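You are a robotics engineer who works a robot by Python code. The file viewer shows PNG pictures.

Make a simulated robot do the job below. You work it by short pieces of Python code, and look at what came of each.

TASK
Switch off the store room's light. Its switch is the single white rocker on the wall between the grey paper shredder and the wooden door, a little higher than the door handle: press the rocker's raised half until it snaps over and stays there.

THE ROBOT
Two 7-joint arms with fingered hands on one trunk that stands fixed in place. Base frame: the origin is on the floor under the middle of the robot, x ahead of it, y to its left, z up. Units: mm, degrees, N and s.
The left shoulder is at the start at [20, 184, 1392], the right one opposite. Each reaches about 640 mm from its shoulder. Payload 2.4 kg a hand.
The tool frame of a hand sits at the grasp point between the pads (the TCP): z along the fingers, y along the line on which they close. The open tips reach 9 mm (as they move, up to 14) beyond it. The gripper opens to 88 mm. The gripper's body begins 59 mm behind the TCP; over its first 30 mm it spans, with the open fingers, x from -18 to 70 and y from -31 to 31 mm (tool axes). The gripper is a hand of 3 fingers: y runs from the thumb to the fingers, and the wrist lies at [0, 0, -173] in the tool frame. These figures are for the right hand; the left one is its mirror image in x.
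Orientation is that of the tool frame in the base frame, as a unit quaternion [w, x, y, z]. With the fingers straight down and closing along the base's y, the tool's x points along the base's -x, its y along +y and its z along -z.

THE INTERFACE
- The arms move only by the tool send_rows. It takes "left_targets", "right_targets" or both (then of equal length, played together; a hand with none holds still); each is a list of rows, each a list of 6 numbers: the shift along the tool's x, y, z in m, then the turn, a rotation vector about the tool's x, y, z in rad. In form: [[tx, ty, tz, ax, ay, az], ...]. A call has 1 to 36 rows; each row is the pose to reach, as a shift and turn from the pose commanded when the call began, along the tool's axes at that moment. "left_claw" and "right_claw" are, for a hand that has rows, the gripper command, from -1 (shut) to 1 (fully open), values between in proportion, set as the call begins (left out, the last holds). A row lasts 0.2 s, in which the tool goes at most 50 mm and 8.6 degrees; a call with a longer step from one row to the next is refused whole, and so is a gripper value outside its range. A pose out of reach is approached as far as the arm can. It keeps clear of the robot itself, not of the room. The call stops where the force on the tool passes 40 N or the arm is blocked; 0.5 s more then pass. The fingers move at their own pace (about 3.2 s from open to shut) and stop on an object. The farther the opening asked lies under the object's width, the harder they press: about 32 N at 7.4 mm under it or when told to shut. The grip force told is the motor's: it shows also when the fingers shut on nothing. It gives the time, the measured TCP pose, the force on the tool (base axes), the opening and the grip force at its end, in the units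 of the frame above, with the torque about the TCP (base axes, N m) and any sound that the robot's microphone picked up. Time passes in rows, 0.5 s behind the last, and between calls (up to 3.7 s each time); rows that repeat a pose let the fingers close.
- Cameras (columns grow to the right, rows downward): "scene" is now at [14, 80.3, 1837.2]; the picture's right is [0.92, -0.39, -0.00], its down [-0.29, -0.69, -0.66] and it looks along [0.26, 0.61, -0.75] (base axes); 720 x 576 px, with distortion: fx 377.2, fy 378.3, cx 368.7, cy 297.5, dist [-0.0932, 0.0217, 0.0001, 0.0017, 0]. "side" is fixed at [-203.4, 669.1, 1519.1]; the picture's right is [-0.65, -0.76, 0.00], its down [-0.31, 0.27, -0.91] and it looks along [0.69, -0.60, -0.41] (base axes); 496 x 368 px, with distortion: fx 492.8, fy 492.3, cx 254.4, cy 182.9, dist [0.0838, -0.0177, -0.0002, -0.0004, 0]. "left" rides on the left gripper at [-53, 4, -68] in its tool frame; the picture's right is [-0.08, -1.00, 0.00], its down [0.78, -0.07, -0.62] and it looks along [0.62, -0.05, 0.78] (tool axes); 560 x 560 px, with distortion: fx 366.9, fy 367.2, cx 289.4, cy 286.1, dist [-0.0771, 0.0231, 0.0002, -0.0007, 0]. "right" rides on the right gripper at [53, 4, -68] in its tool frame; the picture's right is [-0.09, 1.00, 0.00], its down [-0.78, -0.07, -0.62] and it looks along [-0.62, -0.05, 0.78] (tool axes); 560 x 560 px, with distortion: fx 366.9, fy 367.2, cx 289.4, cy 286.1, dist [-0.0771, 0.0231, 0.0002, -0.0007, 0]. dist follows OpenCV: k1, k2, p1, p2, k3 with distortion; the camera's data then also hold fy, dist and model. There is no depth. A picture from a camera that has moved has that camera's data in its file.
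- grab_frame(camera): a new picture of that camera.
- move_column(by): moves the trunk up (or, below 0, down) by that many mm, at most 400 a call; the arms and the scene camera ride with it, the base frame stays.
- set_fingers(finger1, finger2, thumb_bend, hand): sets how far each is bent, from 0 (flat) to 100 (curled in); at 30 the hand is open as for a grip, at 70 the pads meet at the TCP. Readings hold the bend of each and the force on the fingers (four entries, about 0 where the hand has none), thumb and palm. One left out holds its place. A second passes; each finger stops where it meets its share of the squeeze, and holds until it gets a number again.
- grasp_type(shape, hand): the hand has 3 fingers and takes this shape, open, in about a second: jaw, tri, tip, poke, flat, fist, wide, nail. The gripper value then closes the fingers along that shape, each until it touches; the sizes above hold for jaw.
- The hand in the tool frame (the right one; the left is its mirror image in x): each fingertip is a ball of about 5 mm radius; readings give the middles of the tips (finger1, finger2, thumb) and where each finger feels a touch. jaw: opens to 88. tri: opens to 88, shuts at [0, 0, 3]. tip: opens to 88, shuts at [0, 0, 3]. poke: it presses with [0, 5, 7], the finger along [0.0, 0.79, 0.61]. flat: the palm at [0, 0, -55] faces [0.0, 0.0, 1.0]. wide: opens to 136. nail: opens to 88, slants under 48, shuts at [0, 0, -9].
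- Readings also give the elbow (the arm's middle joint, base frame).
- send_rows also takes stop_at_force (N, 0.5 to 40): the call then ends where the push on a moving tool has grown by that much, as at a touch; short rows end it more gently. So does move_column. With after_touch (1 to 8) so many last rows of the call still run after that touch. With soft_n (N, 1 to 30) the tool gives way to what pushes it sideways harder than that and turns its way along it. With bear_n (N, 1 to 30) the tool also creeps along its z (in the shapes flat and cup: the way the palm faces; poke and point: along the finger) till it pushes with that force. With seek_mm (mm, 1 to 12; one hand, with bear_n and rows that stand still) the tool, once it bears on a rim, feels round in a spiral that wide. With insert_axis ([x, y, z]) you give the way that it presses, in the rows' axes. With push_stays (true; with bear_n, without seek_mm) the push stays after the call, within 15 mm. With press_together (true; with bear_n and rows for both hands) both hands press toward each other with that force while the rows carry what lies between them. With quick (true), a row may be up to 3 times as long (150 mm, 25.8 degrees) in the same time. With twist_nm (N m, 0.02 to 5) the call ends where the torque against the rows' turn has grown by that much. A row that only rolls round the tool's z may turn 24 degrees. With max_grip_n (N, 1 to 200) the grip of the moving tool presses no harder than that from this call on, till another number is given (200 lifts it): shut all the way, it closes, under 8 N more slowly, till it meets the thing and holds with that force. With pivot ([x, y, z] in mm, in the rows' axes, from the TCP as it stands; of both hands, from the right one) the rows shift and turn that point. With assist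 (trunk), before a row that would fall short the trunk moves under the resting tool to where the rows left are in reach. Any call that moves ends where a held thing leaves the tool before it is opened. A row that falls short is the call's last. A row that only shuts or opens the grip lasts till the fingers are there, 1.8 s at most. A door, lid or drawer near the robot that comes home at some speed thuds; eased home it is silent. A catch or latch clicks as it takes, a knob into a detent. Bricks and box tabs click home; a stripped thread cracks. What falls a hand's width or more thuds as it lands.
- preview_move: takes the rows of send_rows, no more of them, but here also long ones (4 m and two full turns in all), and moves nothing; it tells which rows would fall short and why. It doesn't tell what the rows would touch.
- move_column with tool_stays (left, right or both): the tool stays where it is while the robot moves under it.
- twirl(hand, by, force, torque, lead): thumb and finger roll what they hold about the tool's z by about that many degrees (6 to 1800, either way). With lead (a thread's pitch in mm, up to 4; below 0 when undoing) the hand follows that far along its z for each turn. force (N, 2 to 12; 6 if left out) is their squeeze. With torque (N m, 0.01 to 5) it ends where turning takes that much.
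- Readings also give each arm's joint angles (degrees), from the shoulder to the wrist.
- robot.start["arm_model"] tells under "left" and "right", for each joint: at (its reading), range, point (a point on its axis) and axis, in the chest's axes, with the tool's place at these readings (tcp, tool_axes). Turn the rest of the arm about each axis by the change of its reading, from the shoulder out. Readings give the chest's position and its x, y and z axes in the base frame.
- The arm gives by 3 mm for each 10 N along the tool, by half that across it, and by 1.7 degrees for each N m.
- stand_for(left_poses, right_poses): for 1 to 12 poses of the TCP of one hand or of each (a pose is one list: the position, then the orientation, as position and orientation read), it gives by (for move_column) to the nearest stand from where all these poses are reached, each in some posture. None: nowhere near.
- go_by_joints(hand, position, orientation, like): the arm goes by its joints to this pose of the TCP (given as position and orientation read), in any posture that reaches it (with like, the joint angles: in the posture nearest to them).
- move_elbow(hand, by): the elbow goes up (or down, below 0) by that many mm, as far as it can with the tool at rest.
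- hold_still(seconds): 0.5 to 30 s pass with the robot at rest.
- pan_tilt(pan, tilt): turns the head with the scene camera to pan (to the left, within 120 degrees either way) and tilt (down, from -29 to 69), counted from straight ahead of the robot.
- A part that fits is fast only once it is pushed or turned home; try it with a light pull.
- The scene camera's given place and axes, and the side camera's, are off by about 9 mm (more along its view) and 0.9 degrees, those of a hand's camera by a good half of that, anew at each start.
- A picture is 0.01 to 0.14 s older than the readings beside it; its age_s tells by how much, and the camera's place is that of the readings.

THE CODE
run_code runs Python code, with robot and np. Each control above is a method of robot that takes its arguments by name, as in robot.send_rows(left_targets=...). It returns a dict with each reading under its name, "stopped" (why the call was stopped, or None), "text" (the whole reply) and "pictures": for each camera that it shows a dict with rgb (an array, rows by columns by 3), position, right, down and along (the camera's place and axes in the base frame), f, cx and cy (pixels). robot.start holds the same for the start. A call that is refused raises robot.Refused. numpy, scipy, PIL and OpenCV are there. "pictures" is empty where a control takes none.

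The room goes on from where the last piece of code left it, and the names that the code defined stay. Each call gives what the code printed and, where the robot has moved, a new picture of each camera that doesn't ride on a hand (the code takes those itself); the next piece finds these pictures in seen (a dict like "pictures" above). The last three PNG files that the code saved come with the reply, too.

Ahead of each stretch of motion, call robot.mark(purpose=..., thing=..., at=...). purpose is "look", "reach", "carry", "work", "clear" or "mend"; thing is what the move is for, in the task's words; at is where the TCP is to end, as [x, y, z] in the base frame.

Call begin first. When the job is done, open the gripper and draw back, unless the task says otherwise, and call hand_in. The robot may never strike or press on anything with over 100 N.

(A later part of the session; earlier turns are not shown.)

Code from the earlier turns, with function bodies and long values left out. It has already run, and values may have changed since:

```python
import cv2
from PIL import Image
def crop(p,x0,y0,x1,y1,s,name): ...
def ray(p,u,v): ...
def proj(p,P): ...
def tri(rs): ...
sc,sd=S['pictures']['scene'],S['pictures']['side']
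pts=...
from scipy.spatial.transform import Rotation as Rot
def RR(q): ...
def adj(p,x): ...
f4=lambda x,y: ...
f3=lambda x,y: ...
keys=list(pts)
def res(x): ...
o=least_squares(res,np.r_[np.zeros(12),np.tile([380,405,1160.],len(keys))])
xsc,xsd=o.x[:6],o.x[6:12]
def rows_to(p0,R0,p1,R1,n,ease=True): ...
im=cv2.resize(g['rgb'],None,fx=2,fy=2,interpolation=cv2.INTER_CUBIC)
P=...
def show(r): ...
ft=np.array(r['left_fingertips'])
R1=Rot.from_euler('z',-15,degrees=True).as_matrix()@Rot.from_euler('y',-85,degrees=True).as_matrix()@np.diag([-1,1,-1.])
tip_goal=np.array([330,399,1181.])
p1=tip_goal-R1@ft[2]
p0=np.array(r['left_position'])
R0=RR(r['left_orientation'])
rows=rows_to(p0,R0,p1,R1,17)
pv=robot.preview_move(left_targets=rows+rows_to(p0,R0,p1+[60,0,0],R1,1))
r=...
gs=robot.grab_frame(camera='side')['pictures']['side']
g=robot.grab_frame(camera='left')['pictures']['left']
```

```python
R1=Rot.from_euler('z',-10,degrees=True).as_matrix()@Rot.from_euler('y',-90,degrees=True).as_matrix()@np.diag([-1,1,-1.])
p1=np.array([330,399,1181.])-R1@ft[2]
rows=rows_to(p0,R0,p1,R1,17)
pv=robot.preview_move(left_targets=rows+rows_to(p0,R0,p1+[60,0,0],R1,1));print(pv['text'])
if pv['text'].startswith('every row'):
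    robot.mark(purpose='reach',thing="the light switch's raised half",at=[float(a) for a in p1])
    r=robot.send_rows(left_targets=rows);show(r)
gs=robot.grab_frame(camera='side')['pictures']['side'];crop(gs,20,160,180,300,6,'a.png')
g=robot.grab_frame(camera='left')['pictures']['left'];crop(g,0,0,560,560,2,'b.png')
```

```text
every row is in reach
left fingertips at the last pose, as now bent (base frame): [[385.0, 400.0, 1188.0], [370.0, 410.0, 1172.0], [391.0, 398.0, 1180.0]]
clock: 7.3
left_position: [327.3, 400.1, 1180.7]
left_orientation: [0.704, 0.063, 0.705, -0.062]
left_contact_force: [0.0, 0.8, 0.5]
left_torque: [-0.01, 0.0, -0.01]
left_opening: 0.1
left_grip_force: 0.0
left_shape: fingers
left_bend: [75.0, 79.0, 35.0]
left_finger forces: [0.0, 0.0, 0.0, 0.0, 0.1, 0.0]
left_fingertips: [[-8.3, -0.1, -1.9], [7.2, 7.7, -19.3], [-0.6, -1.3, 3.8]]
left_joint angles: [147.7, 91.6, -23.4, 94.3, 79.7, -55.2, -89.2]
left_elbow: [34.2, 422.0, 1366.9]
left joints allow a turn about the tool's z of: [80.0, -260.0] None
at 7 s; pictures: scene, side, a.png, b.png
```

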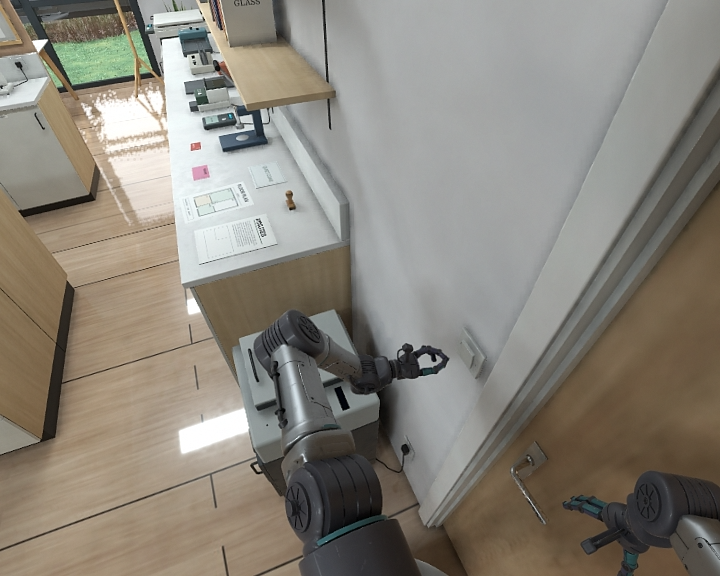

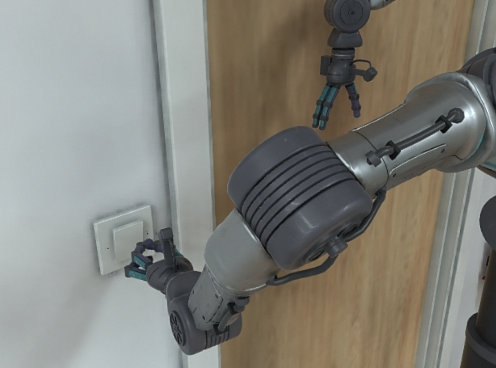

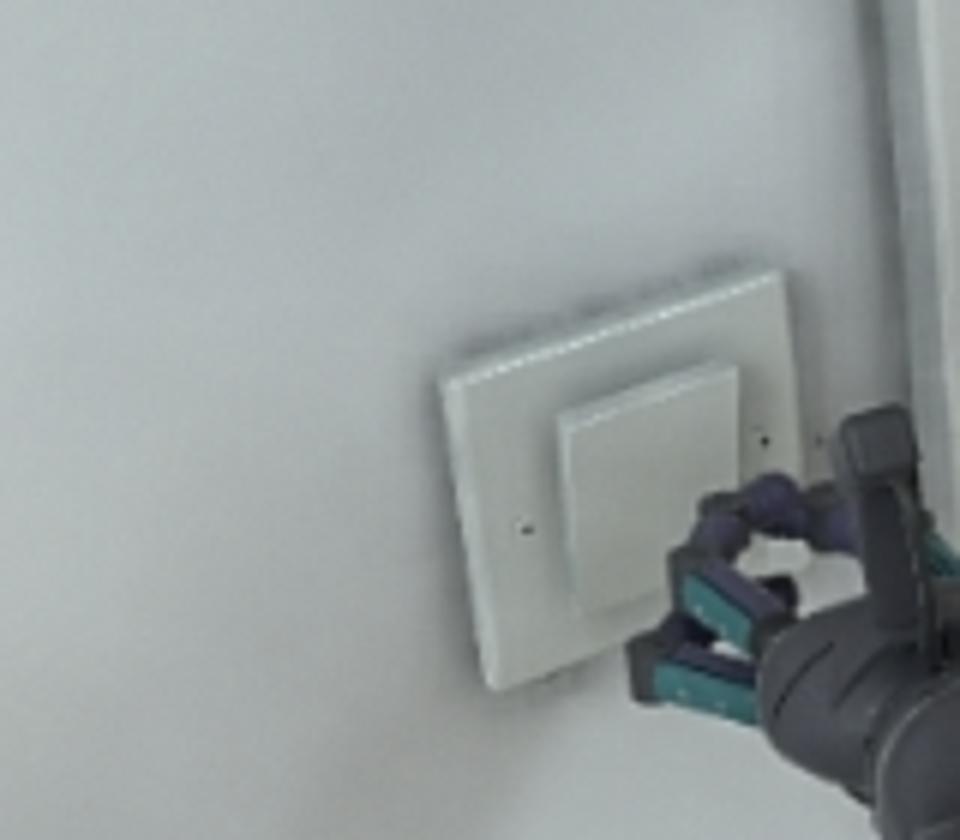

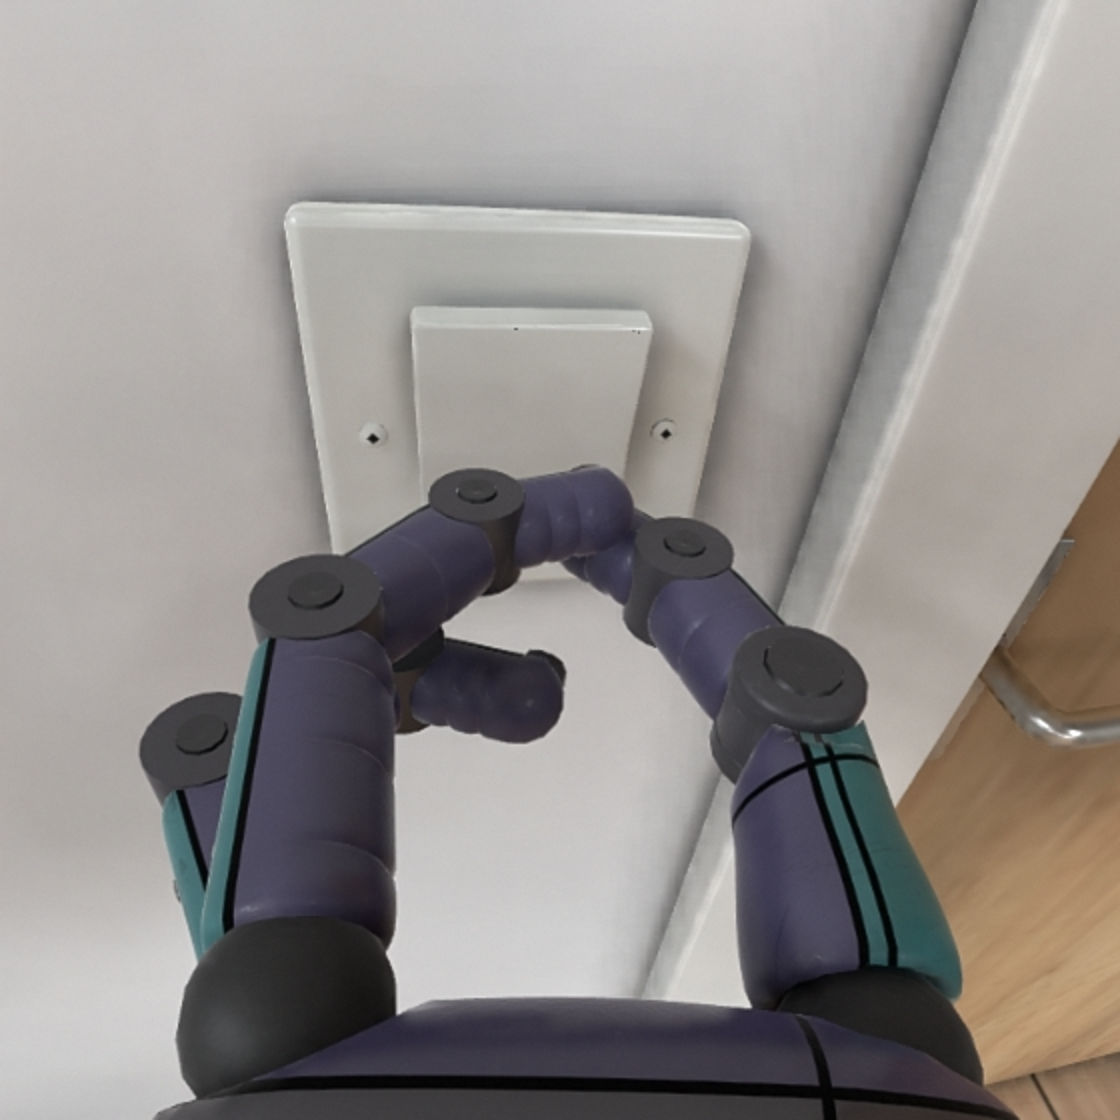

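```python
hp={'TL':(293,220),'TR':(748,236),'sL':(373,437),'sR':(665,432),'rTL':(413,324),'rTR':(651,329)}
PP=dict(zip(keys,o.x[12:].reshape(-1,3)))
sca,sda=adj(sc,xsc),adj(sd,xsd)
for k,uv in hp.items():
    oo,d=ray(g,uv[0]/2-.5,uv[1]/2-.5);a,b=pts[k]
    print(k,PP[k],oo+d*(PP[k][0]-oo[0])/d[0],tri([(oo,d),ray(sca,440+a[0]/10-.5,310+a[1]/10-.5),ray(sda,80+b[0]/9-.5,190+b[1]/9-.5)])[0])
T=np.array(r['left_position'])+np.array(r['left_fingertips'])@RR(r['left_orientation']).T
print(T,proj(g,T)*2+1,(proj(sda,T)+.5-[20,160])*6)
```

```text
TL [ 390.4   439.6  1205.32] [ 390.4   436.29 1204.04] [ 391.41  438.59 1204.5 ]
TR [ 389.98  357.79 1205.44] [ 389.98  359.7  1204.39] [ 390.89  358.39 1204.63]
sL [ 387.63  430.05 1164.7 ] [ 387.63  426.74 1166.51] [ 387.63  428.77 1165.46]
sR [ 386.74  368.58 1164.59] [ 386.74  370.18 1167.28] [ 386.76  368.92 1165.5 ]
rTL [ 379.71  419.87 1190.24] [ 379.71  418.08 1191.07] [ 379.31  419.05 1190.67]
rTR [ 378.5   378.28 1191.73] [ 378.5   378.68 1191.26] [ 378.85  378.5  1191.48]
[[ 325.42  400.32 1189.  ]
 [ 309.65  411.09 1173.54]
 [ 330.81  398.15 1181.29]] [[578.66 523.96]
 [490.75 738.09]
 [583.4  549.99]] [[767.2  495.  ]
 [766.36 601.62]
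 [766.76 512.28]]
at 7 s; pictures: none, as the robot has not moved
```

```python
Rc=RR(r['left_orientation']);ax=Rc.T@np.array([1,0,0.])
ds=list(np.arange(5,36,5))+[38.5,41]+list(41+1.5*np.arange(1,11))
rows=[list(map(float,np.r_[ax*d/1000,0,0,0])) for d in ds]
robot.mark(purpose='work',thing="the light switch's raised half",at=[379,400,1181])
r=robot.send_rows(left_targets=rows,stop_at_force=8);print(r['text'])
gs=robot.grab_frame(camera='side')['pictures']['side'];crop(gs,20,160,180,300,6,'a.png')
g2=robot.grab_frame(camera='left')['pictures']['left'];crop(g2,0,0,560,560,2,'b.png')
```

```text
clock: 11.3
left_position: [376.4, 398.4, 1179.2]
left_orientation: [0.703, 0.064, 0.705, -0.062]
left_contact_force: [-4.4, 0.5, 0.3]
left_torque: [-0.01, 0.03, 0.0]
left_opening: 0.1
left_grip_force: 3.7
left_shape: fingers
left_bend: [75.0, 79.0, 35.0]
left_finger forces: [0.1, 0.0, 0.1, 0.0, 7.4, 0.1]
left_fingertips: [[-8.3, -0.1, -1.9], [7.2, 7.7, -19.3], [-0.8, 0.1, 2.5]]
left_touch: [-, -, [-0.3, 0.0, 6.4]]
left_joint angles: [163.4, 110.3, -13.0, 85.8, 51.4, -31.5, -74.1]
left_elbow: [19.1, 407.0, 1300.1]
right_position: [324.3, 22.3, 1285.6]
right_orientation: [0.001, 0.0, 1.0, 0.0]
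right_contact_force: [0.0, -0.4, -0.8]
right_torque: [-0.02, 0.02, 0.0]
right_opening: 88.0
right_grip_force: 0.0
right_shape: jaw
right_bend: [30.0, 30.0, 30.0]
right_finger forces: [0.0, 0.1, 0.0, 0.0, 0.0, 0.0]
right_fingertips: [[7.4, 48.7, 4.4], [-7.9, 49.4, 4.2], [-0.8, -49.9, 3.7]]
right_joint angles: [135.8, -7.0, 45.4, 85.1, -30.0, -60.7, -35.0]
right_elbow: [196.1, -139.7, 1546.6]
left joints allow a turn about the tool's z of: [170.0, -250.0]
trunk travel left (down, up): [-605.0, 225.0]
chest position: [-1.6, 0.6, 1392.1]
chest axes: [[1.0, 0.0, 0.0005], [0.0, 1.0, -0.0001], [-0.0005, 0.0001, 1.0]]
head pan, tilt: [67.3, 48.5]
heard: click
stopped in row 17 (left hand): the force on the tool changed by as much as was asked; the commanded pose now lies on the row's line, as far along as the tool got
at 11 s; pictures: scene, side, a.png, b.png
```

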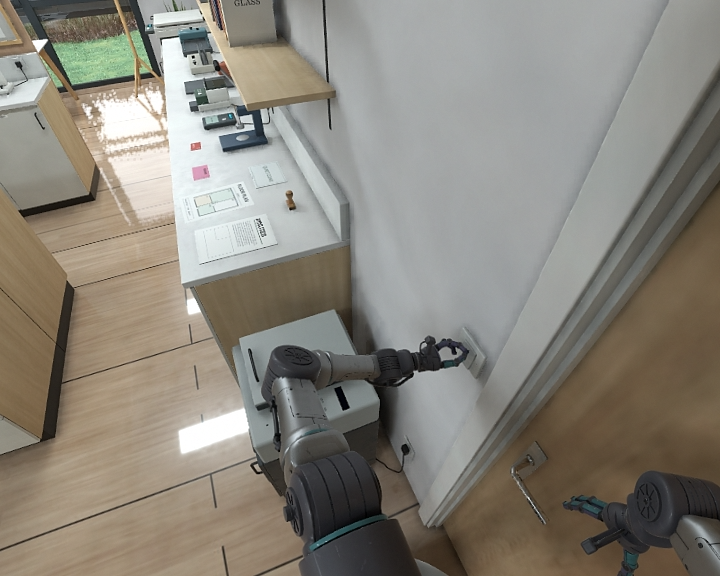

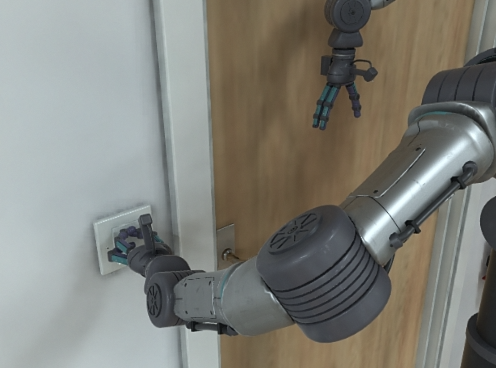

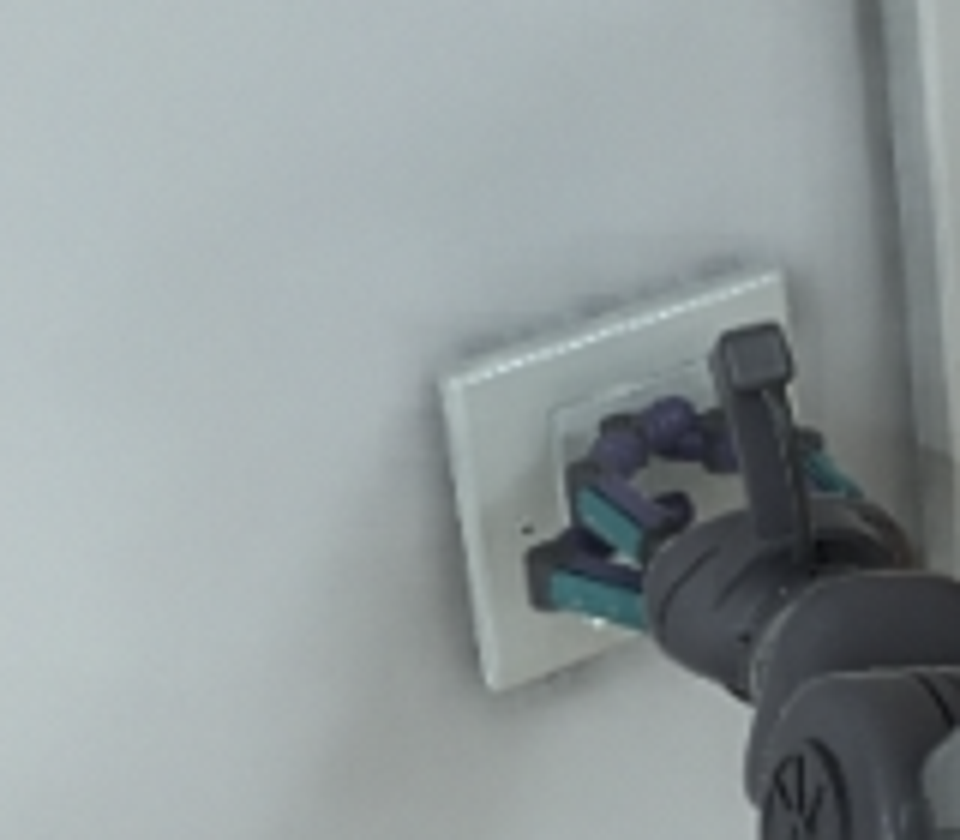

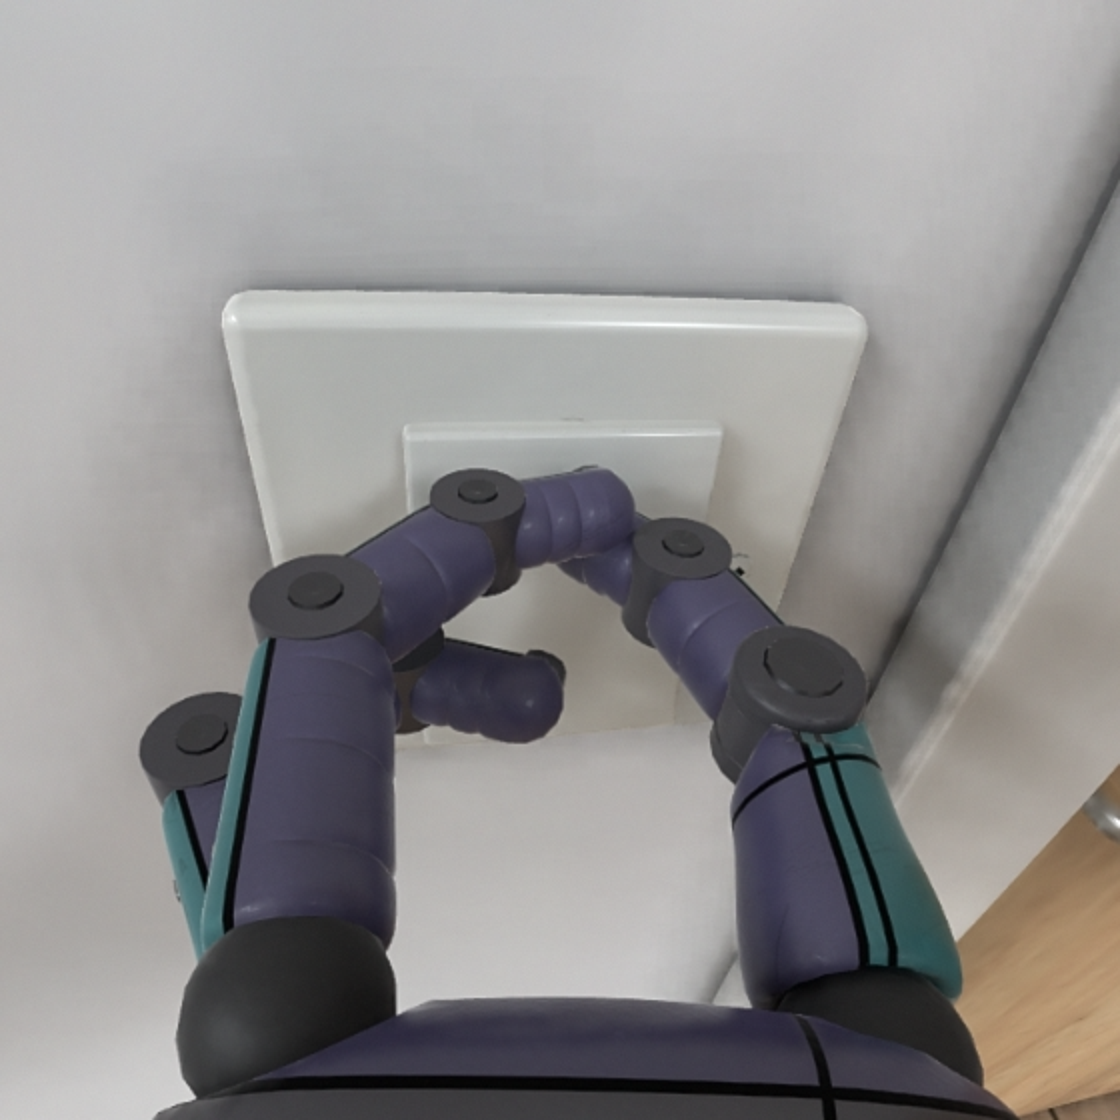

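```python
pc=np.array(r['left_position']);Rc=RR(r['left_orientation'])
pe=pc+[-115,0,0]
rows=rows_to(pc,Rc,pe,Rc,7)
pv=robot.preview_move(left_targets=rows);print(pv['text'])
if pv['text'].startswith('every row'):
    robot.mark(purpose='clear',thing='the light switch',at=[float(a) for a in pe])
    r=robot.send_rows(left_targets=rows);show(r)
    if r['left_position'][0]<300:
        r=robot.grasp_type(shape='jaw',hand='left');show(r)
gs=robot.grab_frame(camera='side')['pictures']['side']
gc=robot.grab_frame(camera='scene')['pictures']['scene']
up=lambda a,s:cv2.resize(a,None,fx=s,fy=s,interpolation=cv2.INTER_CUBIC)
Image.fromarray(np.hstack([up(sd['rgb'][190:290,80:170],7),up(gs['rgb'][190:290,80:170],7)])).save('a.png')
Image.fromarray(np.hstack([up(sc['rgb'][310:390,440:510],8),up(gc['rgb'][310:390,440:510],8)])).save('c.png')
g2=robot.grab_frame(camera='left')['pictures']['left'];crop(g2,0,0,560,560,2,'b.png')
```

```text
every row is in reach
left fingertips at the last pose, as now bent (base frame): [[260.0, 399.0, 1188.0], [244.0, 410.0, 1172.0], [265.0, 398.0, 1180.0]]
clock: 13.1
left_position: [260.5, 398.3, 1180.4]
left_orientation: [0.704, 0.063, 0.705, -0.062]
left_contact_force: [-0.5, 0.6, 0.0]
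left_torque: [-0.01, -0.03, 0.01]
left_opening: 0.1
left_grip_force: 0.1
left_shape: fingers
left_bend: [75.0, 79.0, 35.0]
left_finger forces: [0.0, 0.0, 0.1, 0.1, 0.0, 0.1]
left_fingertips: [[-8.3, -0.1, -1.9], [7.2, 7.7, -19.3], [0.3, -1.4, 3.3]]
left_joint angles: [106.4, 114.5, 26.0, 101.8, 54.3, -45.8, -80.8]
left_elbow: [-57.4, 405.5, 1345.3]
left joints allow a turn about the tool's z of: [150.0, -260.0] None
clock: 14.0
left_position: [260.7, 398.3, 1180.3]
left_orientation: [0.703, 0.064, 0.705, -0.063]
left_contact_force: [0.3, -0.4, -0.2]
left_torque: [-0.01, 0.03, 0.0]
left_opening: 88.1
left_grip_force: 0.1
left_shape: jaw
left_bend: [32.0, 31.0, 30.0]
left_finger forces: [0.1, 0.0, 0.0, 0.0, 0.0, 0.1]
left_fingertips: [[-7.3, 46.9, 3.0], [7.9, 48.2, 4.4], [-0.1, -47.0, 3.0]]
left_joint angles: [106.5, 114.5, 25.9, 101.8, 54.4, -45.8, -80.8]
left_elbow: [-59.2, 407.4, 1342.7] None
at 14 s; pictures: scene, side, a.png, c.png, b.png
```

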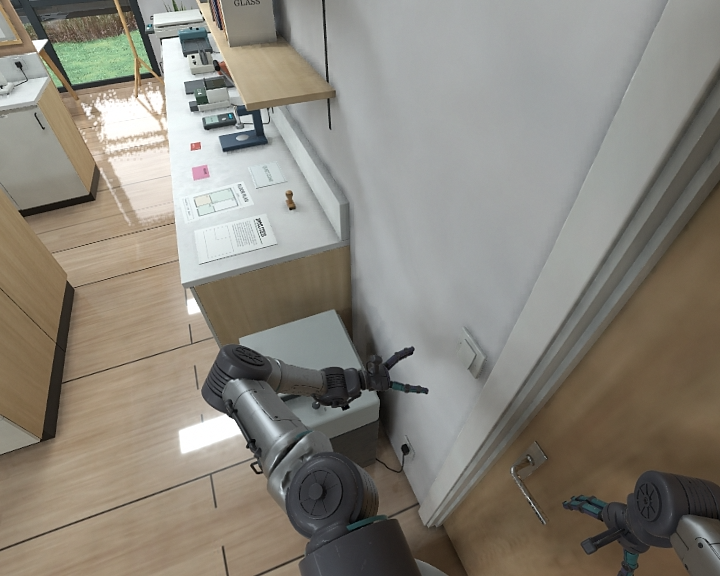

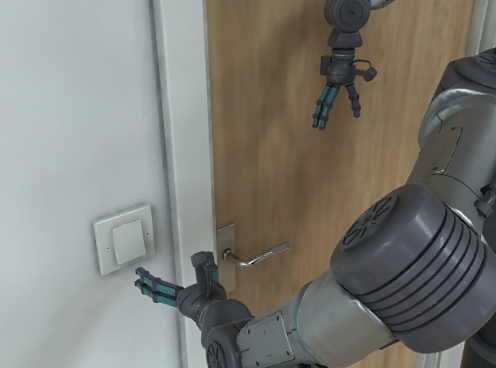

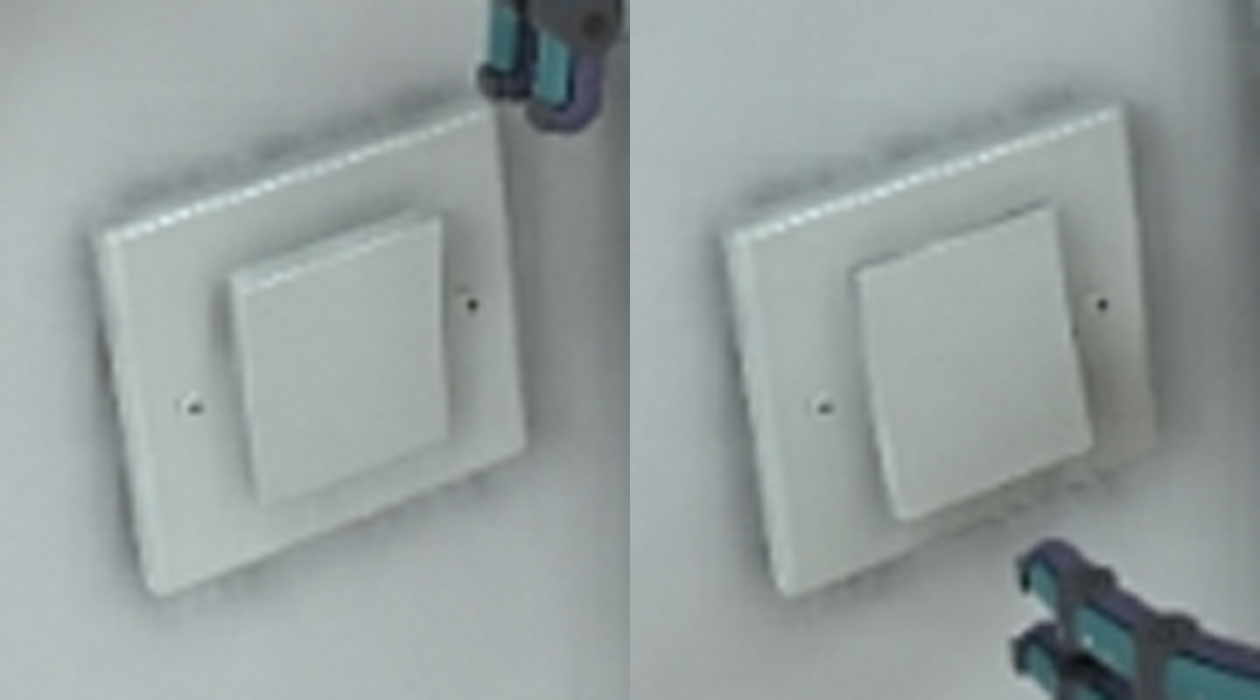

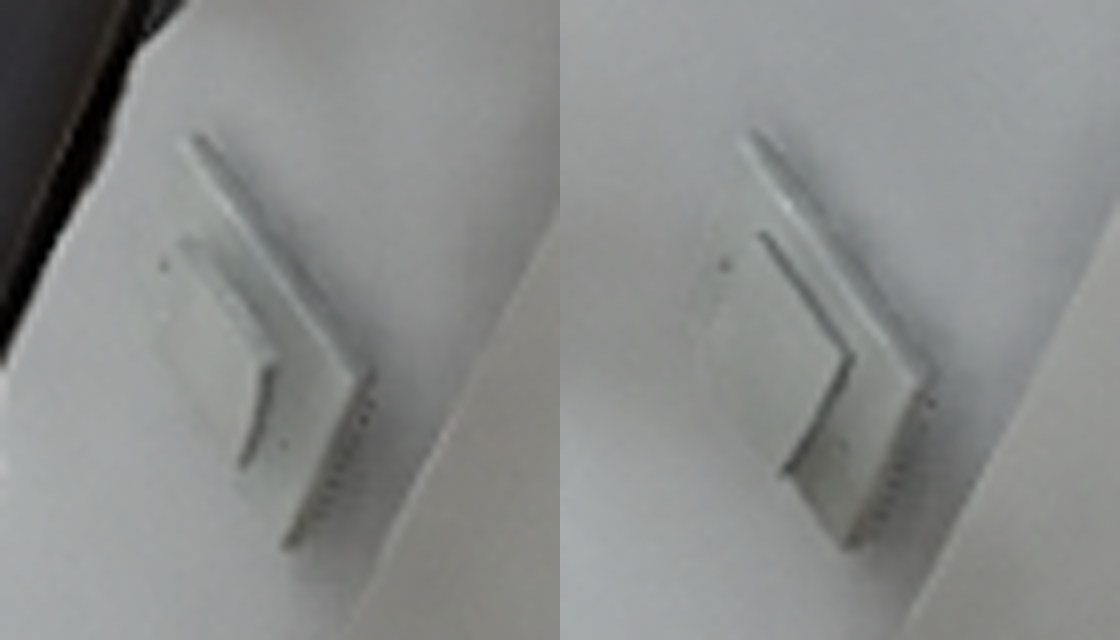

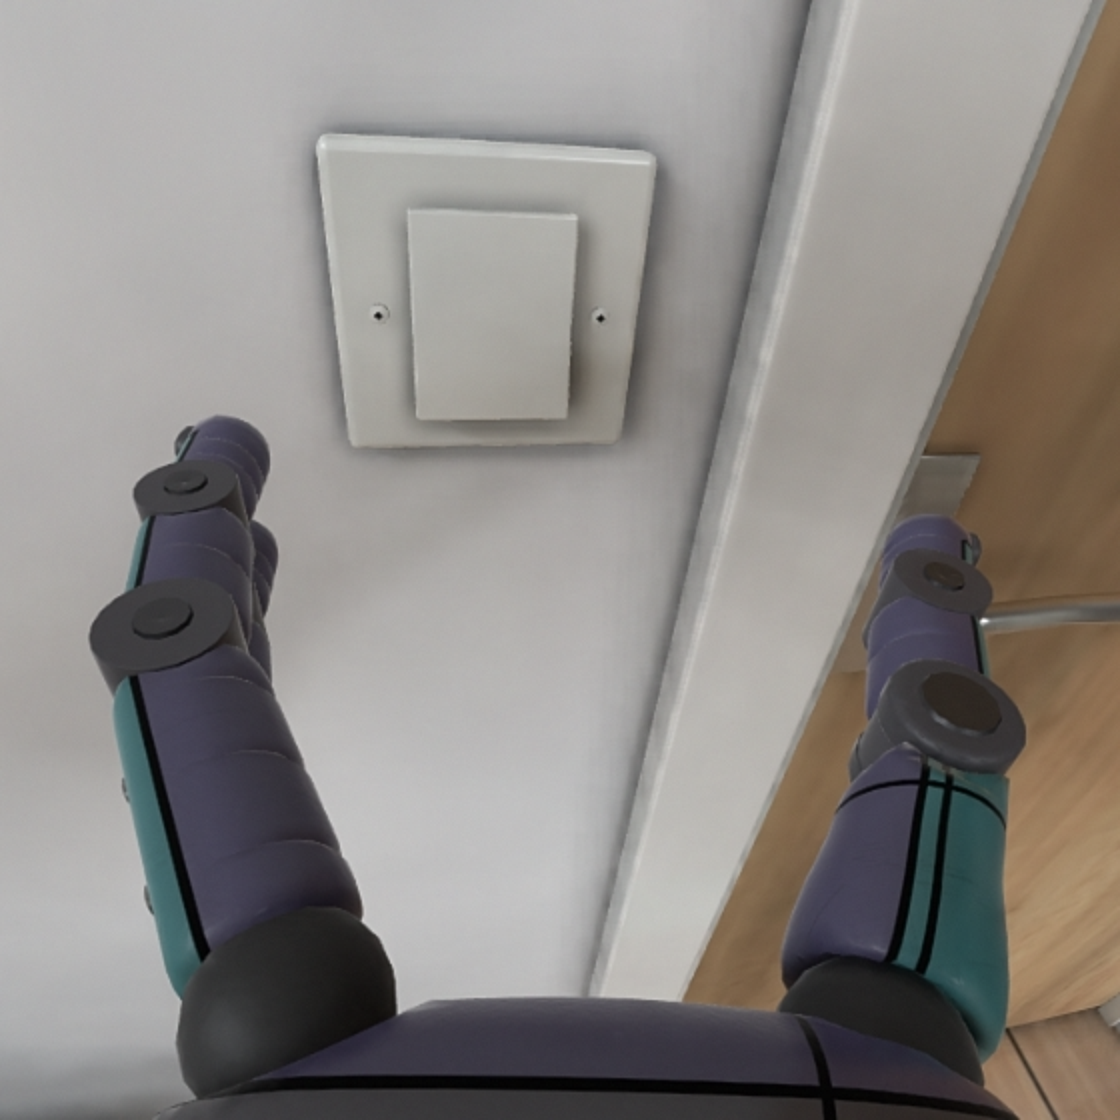

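Request:
hand_in()

```text
Handed in.
```

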